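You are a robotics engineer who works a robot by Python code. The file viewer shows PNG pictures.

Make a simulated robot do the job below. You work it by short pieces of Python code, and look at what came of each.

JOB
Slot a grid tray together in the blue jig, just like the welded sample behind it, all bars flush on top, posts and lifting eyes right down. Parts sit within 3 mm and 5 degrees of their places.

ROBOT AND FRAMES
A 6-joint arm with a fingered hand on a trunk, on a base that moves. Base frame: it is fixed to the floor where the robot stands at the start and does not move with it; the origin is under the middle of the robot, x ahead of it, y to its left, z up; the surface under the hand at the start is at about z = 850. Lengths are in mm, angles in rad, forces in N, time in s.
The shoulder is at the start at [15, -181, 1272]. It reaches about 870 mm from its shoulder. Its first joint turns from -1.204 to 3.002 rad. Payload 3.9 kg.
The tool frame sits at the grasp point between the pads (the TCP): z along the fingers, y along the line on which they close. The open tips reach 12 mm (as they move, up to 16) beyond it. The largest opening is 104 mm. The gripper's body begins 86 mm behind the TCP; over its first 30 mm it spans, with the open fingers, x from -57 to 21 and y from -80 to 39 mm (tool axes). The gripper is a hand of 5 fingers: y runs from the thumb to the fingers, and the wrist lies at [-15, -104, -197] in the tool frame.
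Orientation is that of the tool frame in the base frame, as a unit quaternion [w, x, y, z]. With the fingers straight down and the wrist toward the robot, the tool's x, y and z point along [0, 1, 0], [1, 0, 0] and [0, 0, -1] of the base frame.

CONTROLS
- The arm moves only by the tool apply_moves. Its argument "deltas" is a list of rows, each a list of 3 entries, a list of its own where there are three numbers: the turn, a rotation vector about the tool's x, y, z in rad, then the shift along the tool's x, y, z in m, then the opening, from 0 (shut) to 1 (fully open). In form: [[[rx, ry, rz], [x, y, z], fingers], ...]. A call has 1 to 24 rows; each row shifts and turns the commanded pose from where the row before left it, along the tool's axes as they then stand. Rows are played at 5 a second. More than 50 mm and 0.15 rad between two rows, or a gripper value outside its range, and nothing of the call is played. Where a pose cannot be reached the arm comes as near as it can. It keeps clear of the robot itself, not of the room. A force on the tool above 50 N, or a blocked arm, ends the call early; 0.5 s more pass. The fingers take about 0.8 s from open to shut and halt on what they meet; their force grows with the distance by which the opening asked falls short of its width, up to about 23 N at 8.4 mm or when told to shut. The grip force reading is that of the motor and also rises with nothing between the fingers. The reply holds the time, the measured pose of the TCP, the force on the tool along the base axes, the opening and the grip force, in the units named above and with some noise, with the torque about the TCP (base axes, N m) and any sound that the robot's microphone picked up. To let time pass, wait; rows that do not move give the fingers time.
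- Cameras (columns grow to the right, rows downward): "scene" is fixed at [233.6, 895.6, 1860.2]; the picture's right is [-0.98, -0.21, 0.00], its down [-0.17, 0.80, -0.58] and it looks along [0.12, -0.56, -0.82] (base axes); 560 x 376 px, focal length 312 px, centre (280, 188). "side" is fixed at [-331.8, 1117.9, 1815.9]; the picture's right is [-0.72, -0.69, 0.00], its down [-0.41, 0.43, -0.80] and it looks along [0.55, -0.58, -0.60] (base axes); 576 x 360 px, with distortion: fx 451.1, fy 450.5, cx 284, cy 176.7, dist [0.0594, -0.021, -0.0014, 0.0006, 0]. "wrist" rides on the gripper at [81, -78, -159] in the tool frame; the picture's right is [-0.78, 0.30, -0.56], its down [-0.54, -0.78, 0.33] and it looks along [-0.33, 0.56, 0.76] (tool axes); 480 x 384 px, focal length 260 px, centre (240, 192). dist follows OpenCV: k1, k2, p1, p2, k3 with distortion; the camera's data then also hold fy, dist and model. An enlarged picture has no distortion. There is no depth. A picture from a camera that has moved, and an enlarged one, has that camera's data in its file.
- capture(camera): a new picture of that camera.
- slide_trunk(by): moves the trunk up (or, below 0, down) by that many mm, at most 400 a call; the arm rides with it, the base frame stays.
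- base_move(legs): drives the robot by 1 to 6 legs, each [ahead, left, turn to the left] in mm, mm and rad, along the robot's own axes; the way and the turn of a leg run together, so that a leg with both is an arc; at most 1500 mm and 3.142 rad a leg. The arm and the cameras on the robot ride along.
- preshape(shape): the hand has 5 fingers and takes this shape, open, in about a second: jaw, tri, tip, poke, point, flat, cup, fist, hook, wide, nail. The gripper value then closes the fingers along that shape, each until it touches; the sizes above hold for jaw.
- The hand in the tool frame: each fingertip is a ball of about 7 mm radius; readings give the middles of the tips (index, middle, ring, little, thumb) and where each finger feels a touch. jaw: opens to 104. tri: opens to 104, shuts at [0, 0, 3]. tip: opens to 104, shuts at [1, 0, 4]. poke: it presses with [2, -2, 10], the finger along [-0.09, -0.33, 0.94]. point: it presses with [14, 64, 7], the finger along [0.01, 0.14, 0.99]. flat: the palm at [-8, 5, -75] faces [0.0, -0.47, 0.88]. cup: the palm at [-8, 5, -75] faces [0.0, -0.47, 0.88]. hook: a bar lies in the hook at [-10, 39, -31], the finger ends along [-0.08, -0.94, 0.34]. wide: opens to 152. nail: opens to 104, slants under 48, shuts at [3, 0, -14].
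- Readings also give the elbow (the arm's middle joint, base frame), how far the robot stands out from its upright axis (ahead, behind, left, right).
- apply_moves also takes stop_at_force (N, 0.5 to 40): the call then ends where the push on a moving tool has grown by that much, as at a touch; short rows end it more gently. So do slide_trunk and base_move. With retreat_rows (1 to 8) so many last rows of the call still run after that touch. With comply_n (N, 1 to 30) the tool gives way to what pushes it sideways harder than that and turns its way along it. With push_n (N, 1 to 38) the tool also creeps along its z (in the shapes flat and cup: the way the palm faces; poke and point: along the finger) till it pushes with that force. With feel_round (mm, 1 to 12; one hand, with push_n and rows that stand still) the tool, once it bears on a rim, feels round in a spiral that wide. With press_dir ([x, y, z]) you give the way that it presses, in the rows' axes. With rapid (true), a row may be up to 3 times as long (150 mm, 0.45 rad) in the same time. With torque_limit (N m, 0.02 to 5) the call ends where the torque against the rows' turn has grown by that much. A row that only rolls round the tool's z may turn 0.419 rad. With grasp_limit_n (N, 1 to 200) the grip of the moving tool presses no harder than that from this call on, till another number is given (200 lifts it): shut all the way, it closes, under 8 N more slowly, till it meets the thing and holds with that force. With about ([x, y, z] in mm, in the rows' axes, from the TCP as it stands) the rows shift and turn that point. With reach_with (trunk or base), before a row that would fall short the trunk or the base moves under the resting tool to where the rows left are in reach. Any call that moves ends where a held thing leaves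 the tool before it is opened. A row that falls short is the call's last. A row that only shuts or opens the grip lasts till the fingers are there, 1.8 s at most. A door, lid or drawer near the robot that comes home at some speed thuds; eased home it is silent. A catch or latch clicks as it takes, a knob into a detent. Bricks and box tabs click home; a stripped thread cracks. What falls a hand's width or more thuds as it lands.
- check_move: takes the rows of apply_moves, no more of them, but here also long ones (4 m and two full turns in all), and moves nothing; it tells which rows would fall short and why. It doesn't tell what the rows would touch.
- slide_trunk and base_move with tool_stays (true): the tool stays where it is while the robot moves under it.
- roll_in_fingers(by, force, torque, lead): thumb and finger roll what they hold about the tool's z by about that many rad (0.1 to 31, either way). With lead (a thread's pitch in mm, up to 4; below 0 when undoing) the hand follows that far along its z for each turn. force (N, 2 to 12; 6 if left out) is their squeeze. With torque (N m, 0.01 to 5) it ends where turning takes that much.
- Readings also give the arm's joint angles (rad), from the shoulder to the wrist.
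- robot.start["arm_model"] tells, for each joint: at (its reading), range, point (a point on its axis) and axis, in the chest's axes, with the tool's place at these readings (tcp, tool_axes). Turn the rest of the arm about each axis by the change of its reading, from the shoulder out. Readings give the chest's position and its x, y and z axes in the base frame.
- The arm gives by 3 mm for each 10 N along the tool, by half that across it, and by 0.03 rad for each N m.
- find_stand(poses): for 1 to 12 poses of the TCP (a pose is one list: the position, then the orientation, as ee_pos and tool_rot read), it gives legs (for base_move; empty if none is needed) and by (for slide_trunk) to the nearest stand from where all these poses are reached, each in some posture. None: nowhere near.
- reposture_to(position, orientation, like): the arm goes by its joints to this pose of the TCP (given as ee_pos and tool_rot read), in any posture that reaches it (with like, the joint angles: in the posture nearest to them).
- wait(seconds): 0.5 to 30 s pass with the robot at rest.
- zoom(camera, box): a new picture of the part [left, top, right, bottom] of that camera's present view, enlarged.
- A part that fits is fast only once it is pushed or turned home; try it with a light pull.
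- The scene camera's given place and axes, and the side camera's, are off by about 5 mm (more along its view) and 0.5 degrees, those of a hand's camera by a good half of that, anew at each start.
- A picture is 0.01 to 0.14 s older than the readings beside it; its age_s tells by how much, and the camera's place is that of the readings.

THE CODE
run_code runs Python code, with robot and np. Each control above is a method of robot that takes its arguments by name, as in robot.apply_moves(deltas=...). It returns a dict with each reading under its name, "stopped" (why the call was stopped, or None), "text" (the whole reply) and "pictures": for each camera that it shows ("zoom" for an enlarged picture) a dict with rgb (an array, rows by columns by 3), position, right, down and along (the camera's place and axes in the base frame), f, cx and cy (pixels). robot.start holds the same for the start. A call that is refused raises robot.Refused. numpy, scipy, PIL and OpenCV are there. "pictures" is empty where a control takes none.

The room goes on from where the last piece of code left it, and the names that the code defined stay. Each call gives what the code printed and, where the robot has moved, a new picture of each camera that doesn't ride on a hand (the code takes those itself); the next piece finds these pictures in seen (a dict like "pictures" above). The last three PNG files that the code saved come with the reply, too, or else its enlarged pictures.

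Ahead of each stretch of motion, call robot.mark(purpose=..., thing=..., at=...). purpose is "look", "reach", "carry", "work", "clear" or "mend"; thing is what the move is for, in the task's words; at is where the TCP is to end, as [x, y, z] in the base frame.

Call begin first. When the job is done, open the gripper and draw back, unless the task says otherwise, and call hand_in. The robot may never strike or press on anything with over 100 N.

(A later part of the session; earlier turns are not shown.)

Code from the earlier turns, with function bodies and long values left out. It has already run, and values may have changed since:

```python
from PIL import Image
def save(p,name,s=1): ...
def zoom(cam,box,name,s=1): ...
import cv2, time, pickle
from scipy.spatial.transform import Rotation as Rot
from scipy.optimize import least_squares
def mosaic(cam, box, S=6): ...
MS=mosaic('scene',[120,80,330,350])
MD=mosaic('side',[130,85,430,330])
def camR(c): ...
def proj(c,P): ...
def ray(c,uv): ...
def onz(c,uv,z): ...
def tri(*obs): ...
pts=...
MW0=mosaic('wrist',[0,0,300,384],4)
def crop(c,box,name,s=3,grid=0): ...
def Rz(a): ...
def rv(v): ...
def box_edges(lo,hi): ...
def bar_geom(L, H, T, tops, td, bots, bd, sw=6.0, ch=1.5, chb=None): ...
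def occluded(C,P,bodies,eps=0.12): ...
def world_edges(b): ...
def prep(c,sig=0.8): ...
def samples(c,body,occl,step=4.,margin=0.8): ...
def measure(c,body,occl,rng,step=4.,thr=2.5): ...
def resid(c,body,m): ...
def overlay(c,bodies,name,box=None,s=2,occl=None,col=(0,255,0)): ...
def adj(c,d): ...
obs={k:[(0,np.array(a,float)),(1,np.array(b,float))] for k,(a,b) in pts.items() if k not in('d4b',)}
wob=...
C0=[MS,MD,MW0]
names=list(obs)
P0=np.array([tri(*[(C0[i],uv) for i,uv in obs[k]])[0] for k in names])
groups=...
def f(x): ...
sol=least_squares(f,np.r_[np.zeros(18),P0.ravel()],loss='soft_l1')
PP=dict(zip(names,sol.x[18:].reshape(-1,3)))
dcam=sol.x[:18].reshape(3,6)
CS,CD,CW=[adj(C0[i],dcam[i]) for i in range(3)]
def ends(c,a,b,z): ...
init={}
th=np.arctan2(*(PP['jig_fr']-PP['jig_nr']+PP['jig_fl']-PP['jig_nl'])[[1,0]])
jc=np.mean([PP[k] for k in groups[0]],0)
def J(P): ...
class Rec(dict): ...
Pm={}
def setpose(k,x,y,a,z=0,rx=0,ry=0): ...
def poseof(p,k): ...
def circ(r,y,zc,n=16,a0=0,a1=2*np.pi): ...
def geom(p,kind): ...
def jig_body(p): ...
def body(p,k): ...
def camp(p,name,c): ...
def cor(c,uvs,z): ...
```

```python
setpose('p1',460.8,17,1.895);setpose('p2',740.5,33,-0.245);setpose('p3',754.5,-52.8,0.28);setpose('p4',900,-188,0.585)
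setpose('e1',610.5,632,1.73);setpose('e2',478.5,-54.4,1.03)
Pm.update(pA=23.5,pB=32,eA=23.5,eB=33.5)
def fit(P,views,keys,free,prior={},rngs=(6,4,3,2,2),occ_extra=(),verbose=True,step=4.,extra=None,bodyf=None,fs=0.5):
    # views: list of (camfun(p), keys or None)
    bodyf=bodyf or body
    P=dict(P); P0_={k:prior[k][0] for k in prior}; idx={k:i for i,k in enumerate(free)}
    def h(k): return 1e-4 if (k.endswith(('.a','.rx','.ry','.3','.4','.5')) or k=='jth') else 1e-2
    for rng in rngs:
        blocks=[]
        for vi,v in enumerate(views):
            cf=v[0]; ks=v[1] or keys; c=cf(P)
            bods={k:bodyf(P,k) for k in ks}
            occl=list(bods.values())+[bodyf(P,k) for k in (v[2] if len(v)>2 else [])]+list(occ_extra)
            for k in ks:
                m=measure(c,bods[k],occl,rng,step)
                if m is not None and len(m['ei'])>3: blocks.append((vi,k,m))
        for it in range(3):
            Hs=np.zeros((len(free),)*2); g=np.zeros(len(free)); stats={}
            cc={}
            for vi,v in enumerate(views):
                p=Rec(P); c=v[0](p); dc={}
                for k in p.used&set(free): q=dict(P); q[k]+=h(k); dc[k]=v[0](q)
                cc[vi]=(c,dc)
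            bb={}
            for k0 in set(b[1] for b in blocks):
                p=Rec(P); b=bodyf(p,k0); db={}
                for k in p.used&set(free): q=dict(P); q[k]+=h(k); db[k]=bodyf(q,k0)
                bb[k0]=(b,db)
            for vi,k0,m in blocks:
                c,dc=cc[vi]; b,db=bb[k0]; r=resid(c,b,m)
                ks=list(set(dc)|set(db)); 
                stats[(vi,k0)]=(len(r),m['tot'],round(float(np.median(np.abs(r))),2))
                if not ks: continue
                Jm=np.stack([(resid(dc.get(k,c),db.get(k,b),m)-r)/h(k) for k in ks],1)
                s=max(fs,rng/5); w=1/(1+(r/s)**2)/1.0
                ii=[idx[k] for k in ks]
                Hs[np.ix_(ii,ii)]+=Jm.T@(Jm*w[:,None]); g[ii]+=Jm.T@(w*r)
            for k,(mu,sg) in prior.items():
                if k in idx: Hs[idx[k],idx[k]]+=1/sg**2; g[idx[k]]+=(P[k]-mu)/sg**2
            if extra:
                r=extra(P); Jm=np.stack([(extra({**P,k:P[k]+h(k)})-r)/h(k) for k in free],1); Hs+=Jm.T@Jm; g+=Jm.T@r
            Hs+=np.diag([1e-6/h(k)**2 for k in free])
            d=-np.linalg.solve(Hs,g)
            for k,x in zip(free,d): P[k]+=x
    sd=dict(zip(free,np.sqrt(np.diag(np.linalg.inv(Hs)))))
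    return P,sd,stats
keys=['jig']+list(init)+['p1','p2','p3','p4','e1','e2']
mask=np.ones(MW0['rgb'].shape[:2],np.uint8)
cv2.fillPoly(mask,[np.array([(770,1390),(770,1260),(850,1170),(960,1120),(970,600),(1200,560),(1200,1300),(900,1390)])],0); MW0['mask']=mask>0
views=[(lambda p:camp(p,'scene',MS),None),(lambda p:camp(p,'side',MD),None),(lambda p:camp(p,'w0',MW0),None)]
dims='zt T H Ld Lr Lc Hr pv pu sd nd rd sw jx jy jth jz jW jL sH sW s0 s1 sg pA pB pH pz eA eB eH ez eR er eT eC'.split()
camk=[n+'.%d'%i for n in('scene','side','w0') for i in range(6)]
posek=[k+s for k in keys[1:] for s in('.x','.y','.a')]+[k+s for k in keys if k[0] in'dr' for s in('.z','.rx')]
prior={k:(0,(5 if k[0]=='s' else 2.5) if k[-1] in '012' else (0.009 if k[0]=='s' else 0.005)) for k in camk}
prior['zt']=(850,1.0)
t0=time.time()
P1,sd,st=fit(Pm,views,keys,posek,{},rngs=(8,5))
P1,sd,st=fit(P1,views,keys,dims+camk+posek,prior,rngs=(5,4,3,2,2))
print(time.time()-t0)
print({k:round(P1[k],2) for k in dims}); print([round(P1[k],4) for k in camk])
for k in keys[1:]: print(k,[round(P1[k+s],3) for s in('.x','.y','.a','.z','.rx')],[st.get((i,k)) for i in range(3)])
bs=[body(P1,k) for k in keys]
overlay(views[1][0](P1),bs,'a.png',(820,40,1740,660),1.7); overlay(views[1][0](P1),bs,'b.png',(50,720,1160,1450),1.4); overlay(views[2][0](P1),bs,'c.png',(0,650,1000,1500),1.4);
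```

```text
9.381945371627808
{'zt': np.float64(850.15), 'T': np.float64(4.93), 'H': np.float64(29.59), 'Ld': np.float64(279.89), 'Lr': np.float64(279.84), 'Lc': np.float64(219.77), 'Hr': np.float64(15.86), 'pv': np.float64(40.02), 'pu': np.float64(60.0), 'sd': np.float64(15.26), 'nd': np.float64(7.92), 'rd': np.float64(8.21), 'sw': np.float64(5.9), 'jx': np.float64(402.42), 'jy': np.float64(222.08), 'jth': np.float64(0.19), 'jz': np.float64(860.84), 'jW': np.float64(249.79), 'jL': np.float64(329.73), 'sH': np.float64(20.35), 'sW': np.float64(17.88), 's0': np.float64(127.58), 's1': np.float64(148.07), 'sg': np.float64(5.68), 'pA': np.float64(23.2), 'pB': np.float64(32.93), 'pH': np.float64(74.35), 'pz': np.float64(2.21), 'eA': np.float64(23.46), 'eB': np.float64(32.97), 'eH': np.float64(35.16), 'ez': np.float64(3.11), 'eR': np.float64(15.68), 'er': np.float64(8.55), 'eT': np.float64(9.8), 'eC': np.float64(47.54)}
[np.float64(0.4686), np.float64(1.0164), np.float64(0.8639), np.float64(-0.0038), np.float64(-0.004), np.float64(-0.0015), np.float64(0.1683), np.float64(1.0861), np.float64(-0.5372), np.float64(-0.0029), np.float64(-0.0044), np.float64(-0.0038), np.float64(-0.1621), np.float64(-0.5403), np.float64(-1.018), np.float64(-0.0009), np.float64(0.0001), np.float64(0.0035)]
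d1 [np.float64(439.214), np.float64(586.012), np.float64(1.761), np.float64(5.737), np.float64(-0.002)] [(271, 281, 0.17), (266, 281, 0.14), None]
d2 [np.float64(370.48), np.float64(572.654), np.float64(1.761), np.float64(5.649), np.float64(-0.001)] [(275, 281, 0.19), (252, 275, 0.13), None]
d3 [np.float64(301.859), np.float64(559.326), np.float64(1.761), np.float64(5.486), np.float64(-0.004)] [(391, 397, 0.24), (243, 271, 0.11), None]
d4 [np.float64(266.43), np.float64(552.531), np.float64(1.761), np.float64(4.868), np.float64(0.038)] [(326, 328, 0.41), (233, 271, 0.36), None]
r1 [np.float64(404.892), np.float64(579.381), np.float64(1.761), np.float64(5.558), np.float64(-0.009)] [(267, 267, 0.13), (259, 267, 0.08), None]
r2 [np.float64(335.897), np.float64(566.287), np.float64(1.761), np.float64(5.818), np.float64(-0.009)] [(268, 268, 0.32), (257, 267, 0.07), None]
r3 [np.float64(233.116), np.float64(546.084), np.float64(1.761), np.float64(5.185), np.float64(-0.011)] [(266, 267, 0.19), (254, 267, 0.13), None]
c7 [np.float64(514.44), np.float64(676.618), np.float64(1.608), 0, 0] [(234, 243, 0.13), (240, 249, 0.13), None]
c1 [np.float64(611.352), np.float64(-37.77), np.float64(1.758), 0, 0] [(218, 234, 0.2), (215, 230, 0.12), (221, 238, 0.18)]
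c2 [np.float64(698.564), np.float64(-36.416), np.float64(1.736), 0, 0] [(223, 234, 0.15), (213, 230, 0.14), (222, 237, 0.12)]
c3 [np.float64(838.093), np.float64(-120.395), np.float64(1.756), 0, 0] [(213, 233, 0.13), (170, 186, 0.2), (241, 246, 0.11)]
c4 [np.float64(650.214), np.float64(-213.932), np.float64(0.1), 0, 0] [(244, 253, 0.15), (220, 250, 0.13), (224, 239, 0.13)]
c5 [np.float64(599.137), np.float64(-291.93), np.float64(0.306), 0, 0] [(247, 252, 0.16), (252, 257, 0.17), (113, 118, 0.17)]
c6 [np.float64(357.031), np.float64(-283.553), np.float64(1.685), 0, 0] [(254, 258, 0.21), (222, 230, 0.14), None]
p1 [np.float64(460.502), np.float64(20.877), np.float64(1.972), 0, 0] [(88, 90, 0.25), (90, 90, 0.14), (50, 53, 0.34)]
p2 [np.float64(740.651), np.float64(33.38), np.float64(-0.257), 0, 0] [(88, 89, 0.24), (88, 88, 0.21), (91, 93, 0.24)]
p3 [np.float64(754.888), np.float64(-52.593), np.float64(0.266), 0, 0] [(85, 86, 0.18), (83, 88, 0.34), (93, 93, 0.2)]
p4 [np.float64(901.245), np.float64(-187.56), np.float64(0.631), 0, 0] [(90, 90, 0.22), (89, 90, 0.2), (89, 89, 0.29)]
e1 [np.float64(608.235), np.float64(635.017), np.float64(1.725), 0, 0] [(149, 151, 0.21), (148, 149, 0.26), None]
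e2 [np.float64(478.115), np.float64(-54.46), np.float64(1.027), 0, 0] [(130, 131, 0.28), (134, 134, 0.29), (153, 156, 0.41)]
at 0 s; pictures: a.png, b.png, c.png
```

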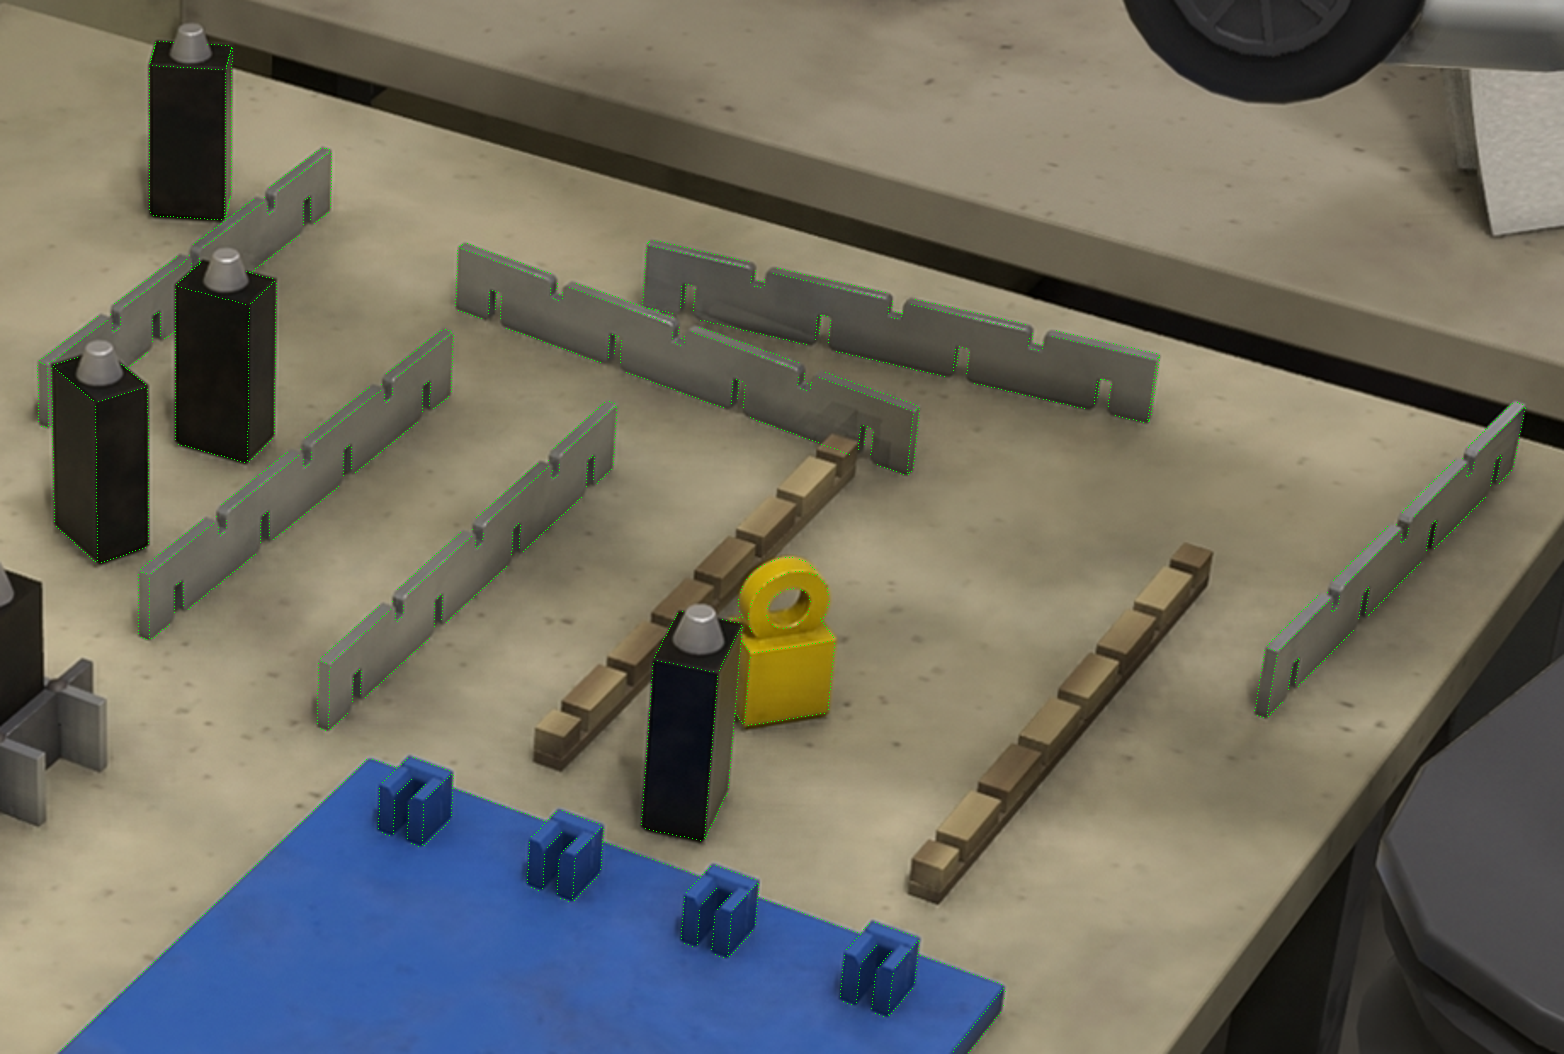

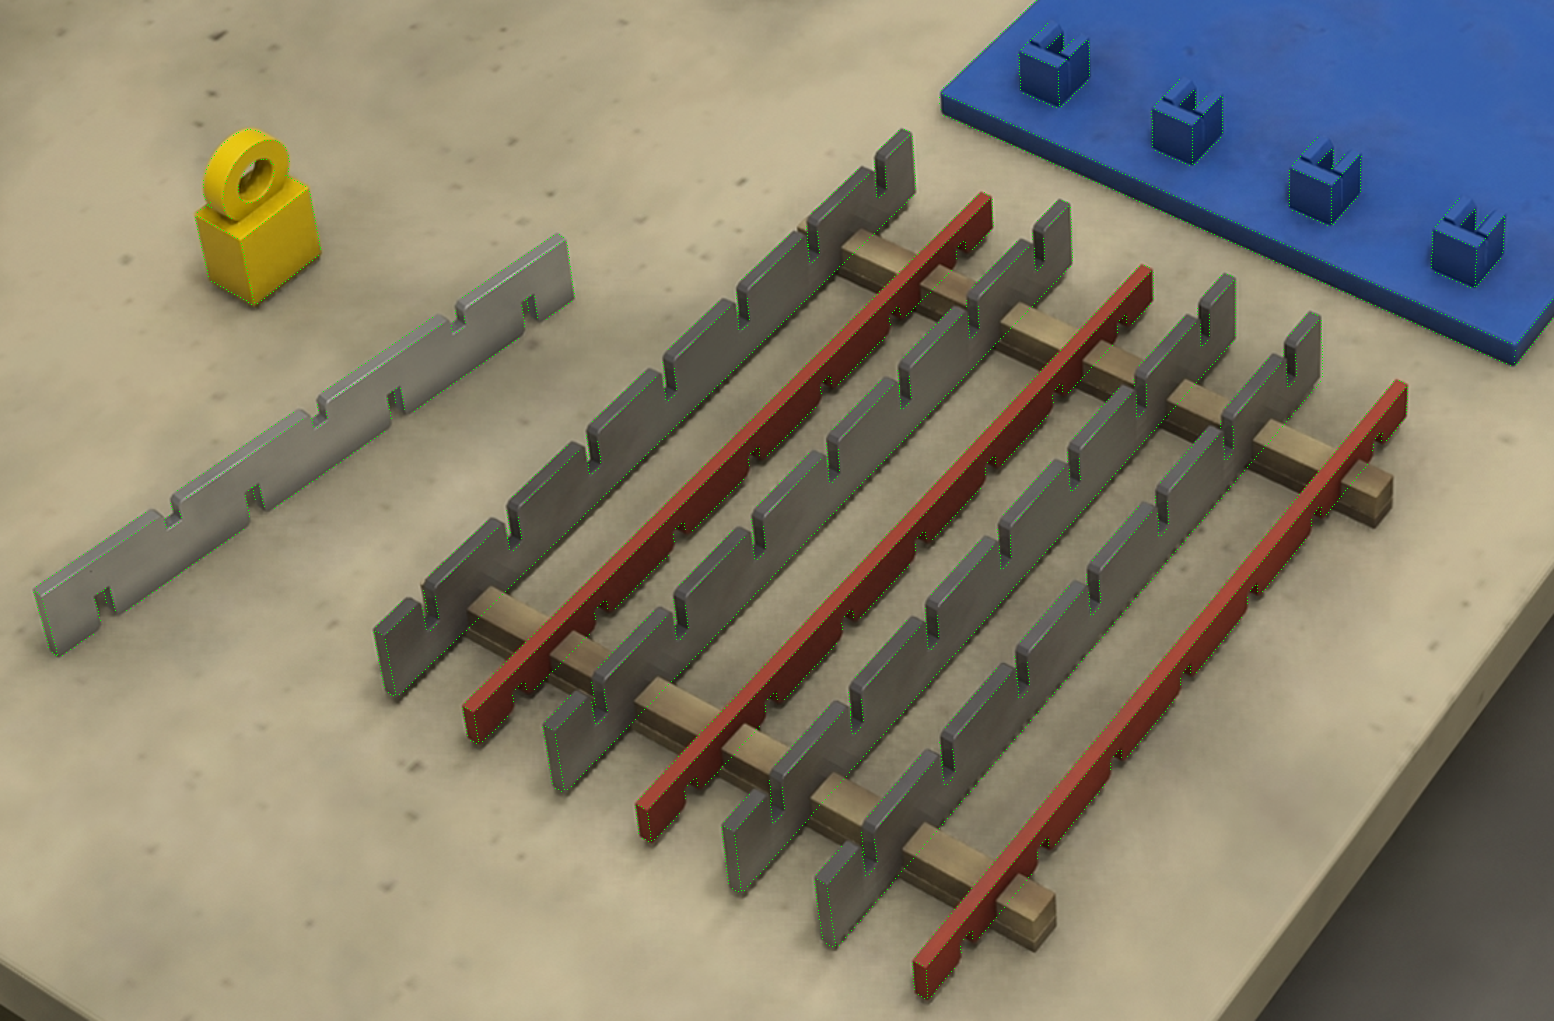

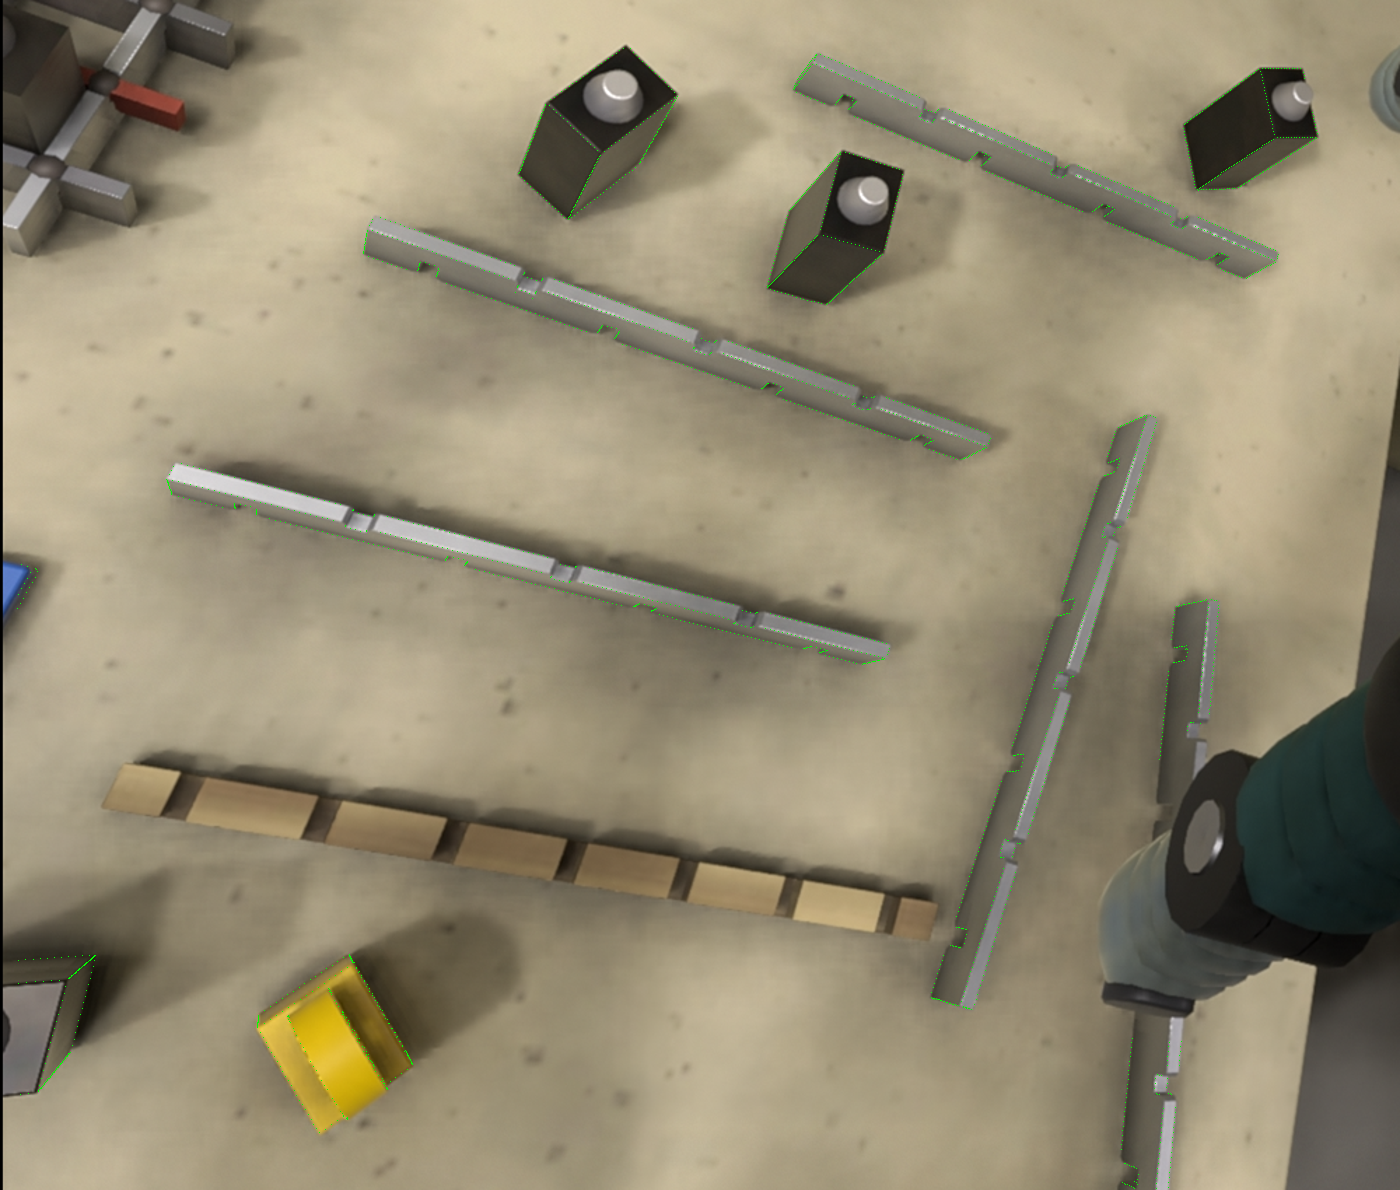

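```python
P1.update(T=5.,H=30.,Ld=280.,Lr=280.,Lc=220.,Hr=16.,pv=40.,pu=60.,sd=15.25,nd=8.,rd=8.25,sw=6.,jW=250.,jL=330.,sH=20.,sW=18.,sg=6.,eT=10.,eR=16.,er=8.3,eC=47.5,eH=35.,pH=75.)
for k in keys:
    if k[0] in 'dr': P1[k+'.z']=5.; P1[k+'.rx']=0
P1['d4.x']+=1
# target layout in jig frame (u,v,angle,z)
LAY={}
for i in range(4): LAY['d%d'%(i+1)]=(90-60*i,0,np.pi/2,0)
for i in range(3): LAY['r%d'%(i+1)]=(60-60*i,0,np.pi/2,14)
for i in range(7): LAY['c%d'%(i+1)]=(0,-120+40*i,0,0)
LAY.update(p1=(-75,-100,np.pi/2,0),p2=(75,-100,np.pi/2,0),p3=(-75,100,np.pi/2,0),p4=(75,100,np.pi/2,0),e1=(15,60,np.pi/2,0),e2=(-15,-60,np.pi/2,0))
_body0=body
def body(p,k):
    if k=='jig': return jig_body(p)
    if k.startswith('S'):
        u,v,a,z=LAY[k[1:]]; R=Rz(p['S.a'])
        return geom(p,k[1])+(R@Rz(a),np.array([p['S.x'],p['S.y'],p['zt']+z])+R@[u,v,0])
    return geom(p,k[0])+poseof(p,k)
sc=np.mean([PP['sp%d'%i] for i in(1,2,3,4)],0); P1.update({'S.x':sc[0]+1,'S.y':sc[1]+1,'S.a':0.1915})
skeys=['S'+k for k in LAY]
P2,sd,st=fit(P1,views,skeys,['S.x','S.y','S.a'],rngs=(5,3))
posek=[k+s for k in keys[1:] for s in('.x','.y','.a')]+[k+s for k in keys if k[0] in'dr' for s in('.z','.rx')]
dims2='zt jx jy jth jz s0 s1 pA pB pH pz eA eB eH ez eC S.x S.y S.a'.split()
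P2,sd,st=fit(P2,views,keys+skeys,dims2+camk+posek,prior,rngs=(3,2,2))
def show(P,ks,n=3): print({k:round(float(P[k]),4 if abs(P[k])<3 else 2) for k in ks})
show(P2,dims2); show(P2,camk)
for k in keys[1:]: show(P2,[k+s for s in('.x','.y','.a','.z','.rx')])
bs=[body(P2,k) for k in skeys]
overlay(views[1][0](P2),bs,'a.png','auto',None)
zoom('side',[295,0,391,60],'b',2);zoom('scene',[195,0,295,66],'c',2);
```

```text
{'zt': 850.0, 'jx': 401.75, 'jy': 221.32, 'jth': 0.1906, 'jz': 860.81, 's0': 127.69, 's1': 148.08, 'pA': 23.22, 'pB': 33.04, 'pH': 74.88, 'pz': 2.5602, 'eA': 23.46, 'eB': 33.07, 'eH': 35.88, 'ez': 3.39, 'eC': 47.75, 'S.x': 715.98, 'S.y': 282.4, 'S.a': 0.1901}
{'scene.0': 0.6004, 'scene.1': 1.2223, 'scene.2': 1.5514, 'scene.3': -0.0041, 'scene.4': -0.0032, 'scene.5': -0.0017, 'side.0': -0.6486, 'side.1': 1.439, 'side.2': 0.1654, 'side.3': -0.0031, 'side.4': -0.0042, 'side.5': -0.004, 'w0.0': 0.0195, 'w0.1': -0.6568, 'w0.2': -0.4163, 'w0.3': -0.002, 'w0.4': 0.0017, 'w0.5': 0.0032}
{'d1.x': 438.71, 'd1.y': 585.67, 'd1.a': 1.7607, 'd1.z': 5.52, 'd1.rx': -0.0078}
{'d2.x': 369.91, 'd2.y': 572.29, 'd2.a': 1.7606, 'd2.z': 5.42, 'd2.rx': -0.0053}
{'d3.x': 301.15, 'd3.y': 558.98, 'd3.a': 1.761, 'd3.z': 5.31, 'd3.rx': -0.0056}
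{'d4.x': 265.72, 'd4.y': 552.2, 'd4.a': 1.7603, 'd4.z': 4.8, 'd4.rx': 0.0342}
{'r1.x': 404.31, 'r1.y': 578.98, 'r1.a': 1.7607, 'r1.z': 5.49, 'r1.rx': -0.0125}
{'r2.x': 335.26, 'r2.y': 565.9, 'r2.a': 1.7606, 'r2.z': 5.81, 'r2.rx': -0.0132}
{'r3.x': 232.36, 'r3.y': 545.69, 'r3.a': 1.7611, 'r3.z': 5.19, 'r3.rx': -0.0123}
{'c7.x': 513.82, 'c7.y': 676.33, 'c7.a': 1.6082, 'c7.z': 0.0, 'c7.rx': 0.0}
{'c1.x': 610.69, 'c1.y': -38.56, 'c1.a': 1.7581, 'c1.z': 0.0, 'c1.rx': 0.0}
{'c2.x': 697.95, 'c2.y': -37.24, 'c2.a': 1.7362, 'c2.z': 0.0, 'c2.rx': 0.0}
{'c3.x': 837.5, 'c3.y': -121.25, 'c3.a': 1.7559, 'c3.z': 0.0, 'c3.rx': 0.0}
{'c4.x': 649.54, 'c4.y': -214.93, 'c4.a': 0.1004, 'c4.z': 0.0, 'c4.rx': 0.0}
{'c5.x': 598.41, 'c5.y': -293.02, 'c5.a': 0.3066, 'c5.z': 0.0, 'c5.rx': 0.0}
{'c6.x': 356.18, 'c6.y': -284.67, 'c6.a': 1.6846, 'c6.z': 0.0, 'c6.rx': 0.0}
{'p1.x': 459.7, 'p1.y': 20.22, 'p1.a': 1.9721, 'p1.z': 0.0, 'p1.rx': 0.0}
{'p2.x': 740.03, 'p2.y': 32.64, 'p2.a': -0.2557, 'p2.z': 0.0, 'p2.rx': 0.0}
{'p3.x': 754.24, 'p3.y': -53.35, 'p3.a': 0.2646, 'p3.z': 0.0, 'p3.rx': 0.0}
{'p4.x': 900.69, 'p4.y': -188.51, 'p4.a': 0.6287, 'p4.z': 0.0, 'p4.rx': 0.0}
{'e1.x': 607.5, 'e1.y': 634.82, 'e1.a': 1.7302, 'e1.z': 0.0, 'e1.rx': 0.0}
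{'e2.x': 477.33, 'e2.y': -55.26, 'e2.a': 1.0238, 'e2.z': 0.0, 'e2.rx': 0.0}
b (358, 576, 3) {'position': array([-331.8, 1117.9, 1815.9]), 'right': array([-0.723, -0.691,  0.   ]), 'down': array([-0.413,  0.432, -0.802]), 'along': array([ 0.554, -0.58 , -0.597]), 'f': 2728.2, 'cx': -65.8, 'cy': 1059.3, 'age_s': 0.037}
c (376, 560, 3) {'position': array([ 233.6,  895.6, 1860.2]), 'right': array([-0.978, -0.21 ,  0.   ]), 'down': array([-0.172,  0.799, -0.576]), 'along': array([ 0.121, -0.563, -0.817]), 'f': 1747.6, 'cx': 476.0, 'cy': 1052.8, 'age_s': 0.023}
at 0 s; pictures: a.png, b.png, c.png
```

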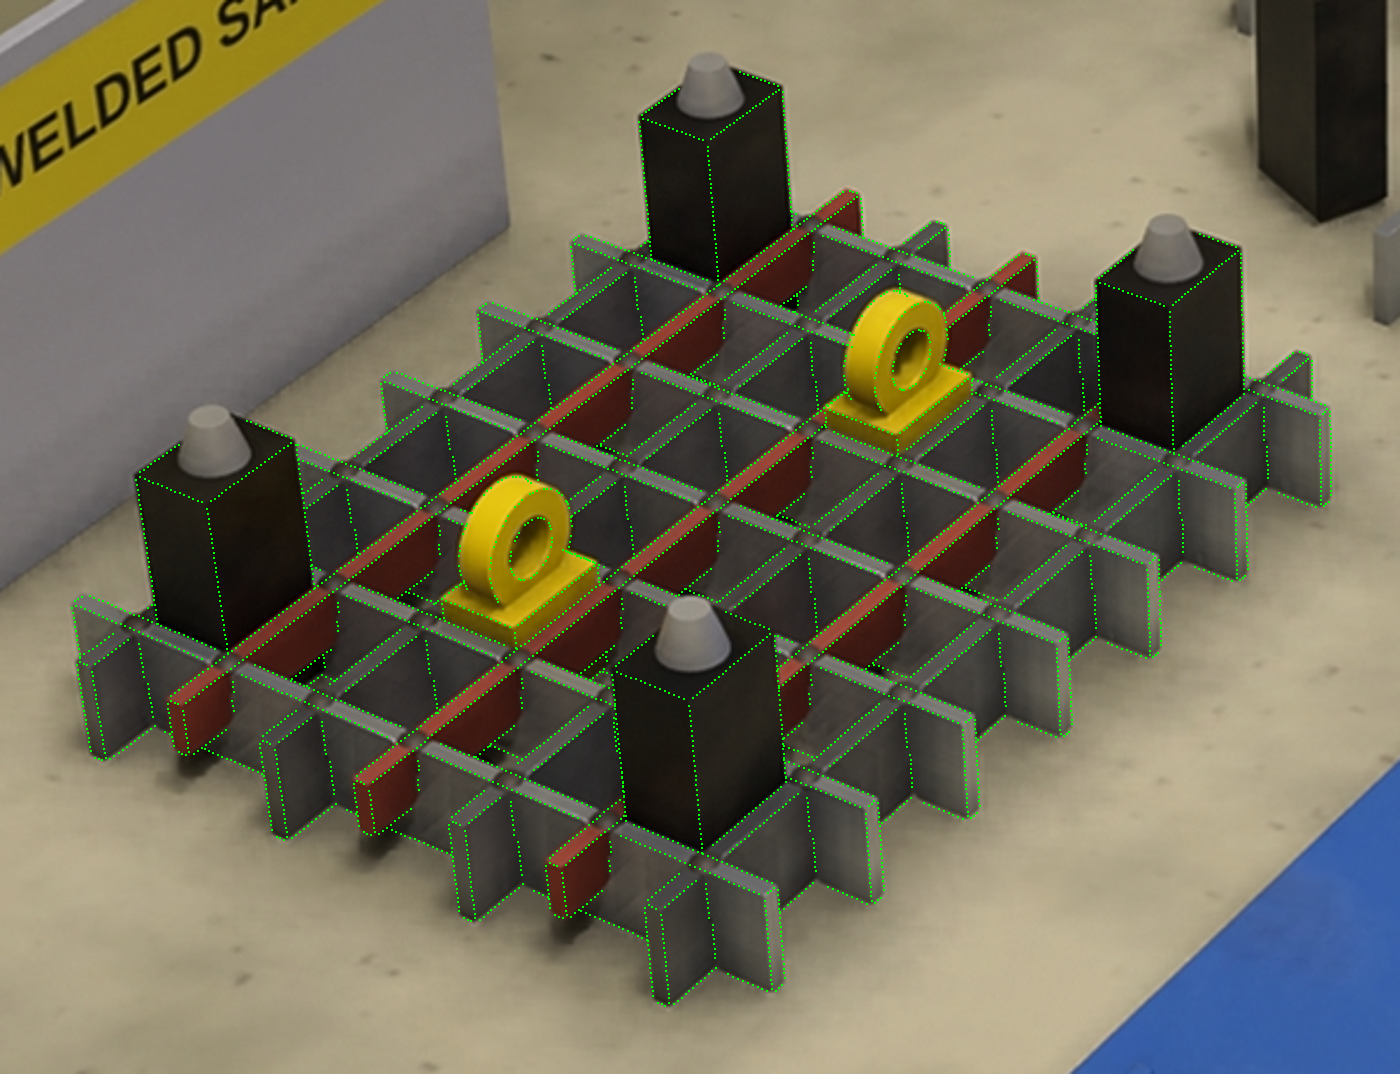

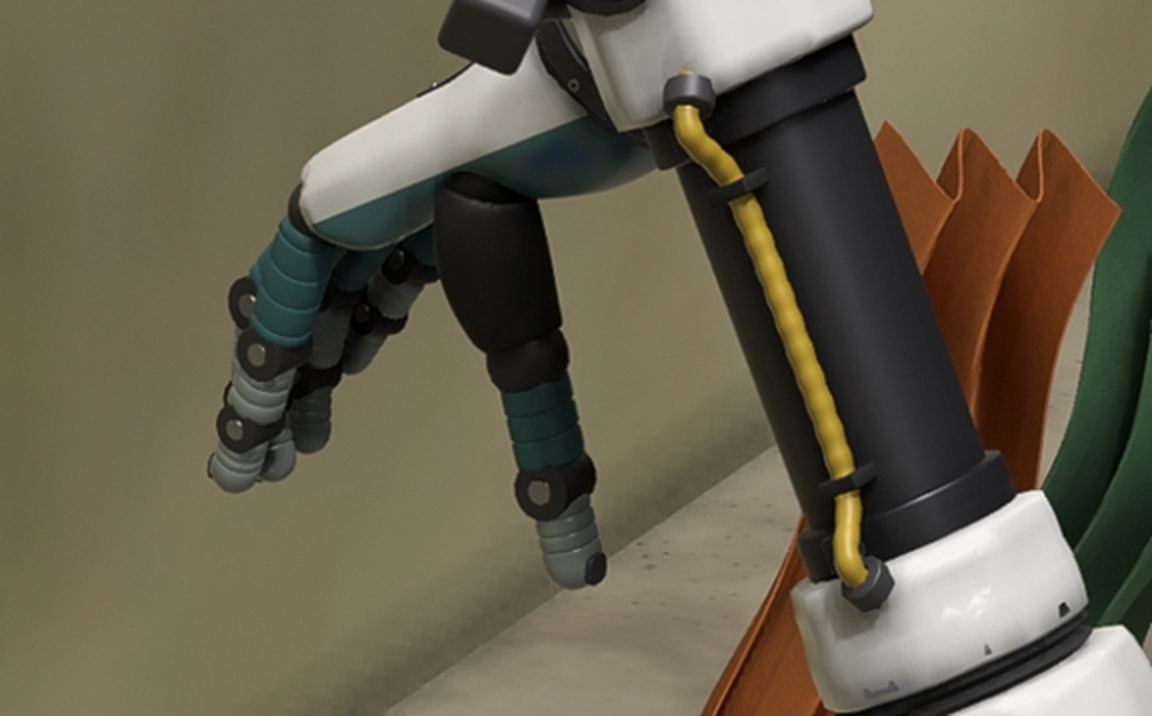

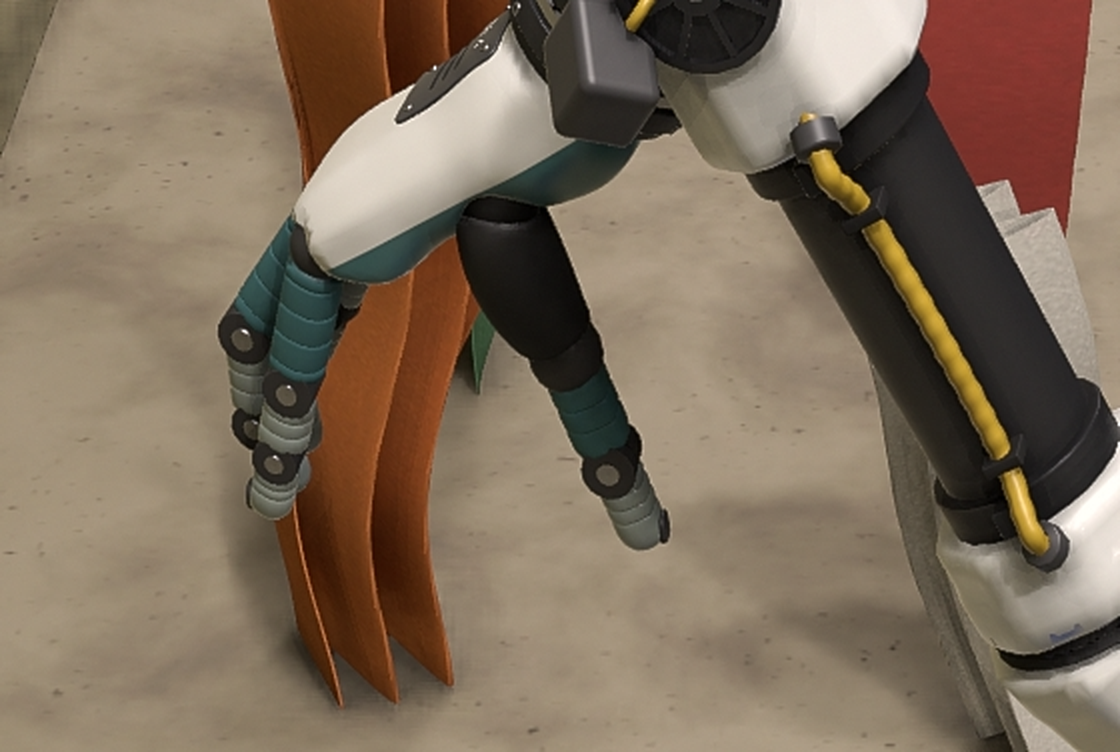

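```python
RS=mosaic('scene',[290,20,480,310],3); RD=mosaic('side',[330,50,576,360],3)
crop(RS,(0,0,570,870),'a.png',2,50); crop(RD,(0,0,738,930),'b.png',2,50)
AM=robot.start['arm_model']
q_at=np.array(AM['at']); AX=np.array(AM['axis'],float); PT=np.array(AM['point'],float); RNG=np.array(AM['range'])
JI=[0,1,3,4,5,6]
for i in JI: AX[i]/=np.linalg.norm(AX[i])
R_at=np.array(AM['tool_axes']).T; u_,s_,vt_=np.linalg.svd(R_at); R_at=u_@vt_; p_at=np.array(AM['tcp'])
def rod(a,t):
    K=np.array([[0,-a[2],a[1]],[a[2],0,-a[0]],[-a[1],a[0],0]]); return np.eye(3)+np.sin(t)*K+(1-np.cos(t))*K@K
def fk(q,full=False):
    R=np.eye(3);t=np.zeros(3);pts=[];axs=[]
    for i in JI:
        pts.append(R@PT[i]+t); axs.append(R@AX[i])
        Ri=rod(AX[i],q[i]-q_at[i]); t=t+R@(PT[i]-Ri@PT[i]); R=R@Ri
    if full: return R@R_at,R@p_at+t,np.array(pts),np.array(axs)
    return R@R_at,R@p_at+t
def ik(R,p,q0,it=40):
    q=np.array(q0,float)
    for _ in range(it):
        Rc,pc,pts,axs=fk(q,True)
        e=np.r_[(p-pc)/300,Rot.from_matrix(R@Rc.T).as_rotvec()]
        if np.abs(e).max()<1e-4: return q,True
        Jm=np.r_[np.cross(axs,pc-pts).T/300,axs.T]
        d=np.linalg.solve(Jm.T@Jm+1e-4*np.eye(6),Jm.T@e); d*=min(1,0.4/np.abs(d).max())
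        q[JI]+=d
    return q,False
def margin(q): return min(min(q[i]-RNG[i,0],RNG[i,1]-q[i]) for i in JI)
def Rdown(psi):  # tool y points along heading psi, z down
    y=np.array([np.cos(psi),np.sin(psi),0]); z=np.array([0,0,-1.]); return np.stack([np.cross(y,z),y,z],1)
s=robot.start
Rc=np.array(s['chest axes']).T; pc=np.array(s['chest position'])
R_,p_=fk(s['joint angles']); print(Rc@p_+pc,s['ee_pos']); print(fk(q_at,True)[2])
print(robot.start['text'])
```

```text
[ 601.572  -85.229 1267.193] [604.1, -87.4, 1265.7]
[[  37.5 -110.2    1.2]
 [  37.5 -179.9    1.2]
 [ 346.5  -70.2  -52.8]
 [ 416.2  -53.2   19.1]
 [ 515.6  -99.1  204.2]
 [ 549.7  -99.2  161. ]]
t: 0.0
ee_pos: [604.1, -87.4, 1265.7]
tool_rot: [-0.001, 0.708, 0.707, 0.0]
force: [0.2, 0.3, 0.1]
ft_torque: [0.02, -0.05, 0.01]
gripper_width: 103.4
grasp_force: 0.0
shape: jaw
fingertips: [[5.9, 58.3, 2.9], [-10.9, 59.1, 4.1], [-28.0, 58.9, -0.1], [-42.9, 56.9, -19.5], [0.2, -59.3, 1.6]]
joint angles: [1.3, -0.339, 0.0, 1.344, -0.297, -1.99, 0.082]
elbow: [321.6, -71.5, 1211.7]
trunk travel left (down, up): [-375.0, 82.0]
robot x, y, heading: [2.3, -3.9, 0.001]
stands out: [680.0, 285.0, 284.0, 284.0]
chest position: [-22.6, -1.3, 1271.4]
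chest axes: [[0.9998, 0.0, -0.0211], [0.0, 1.0, 0.0011], [0.0211, -0.0011, 0.9998]]
at 0 s; pictures: a.png, b.png
```

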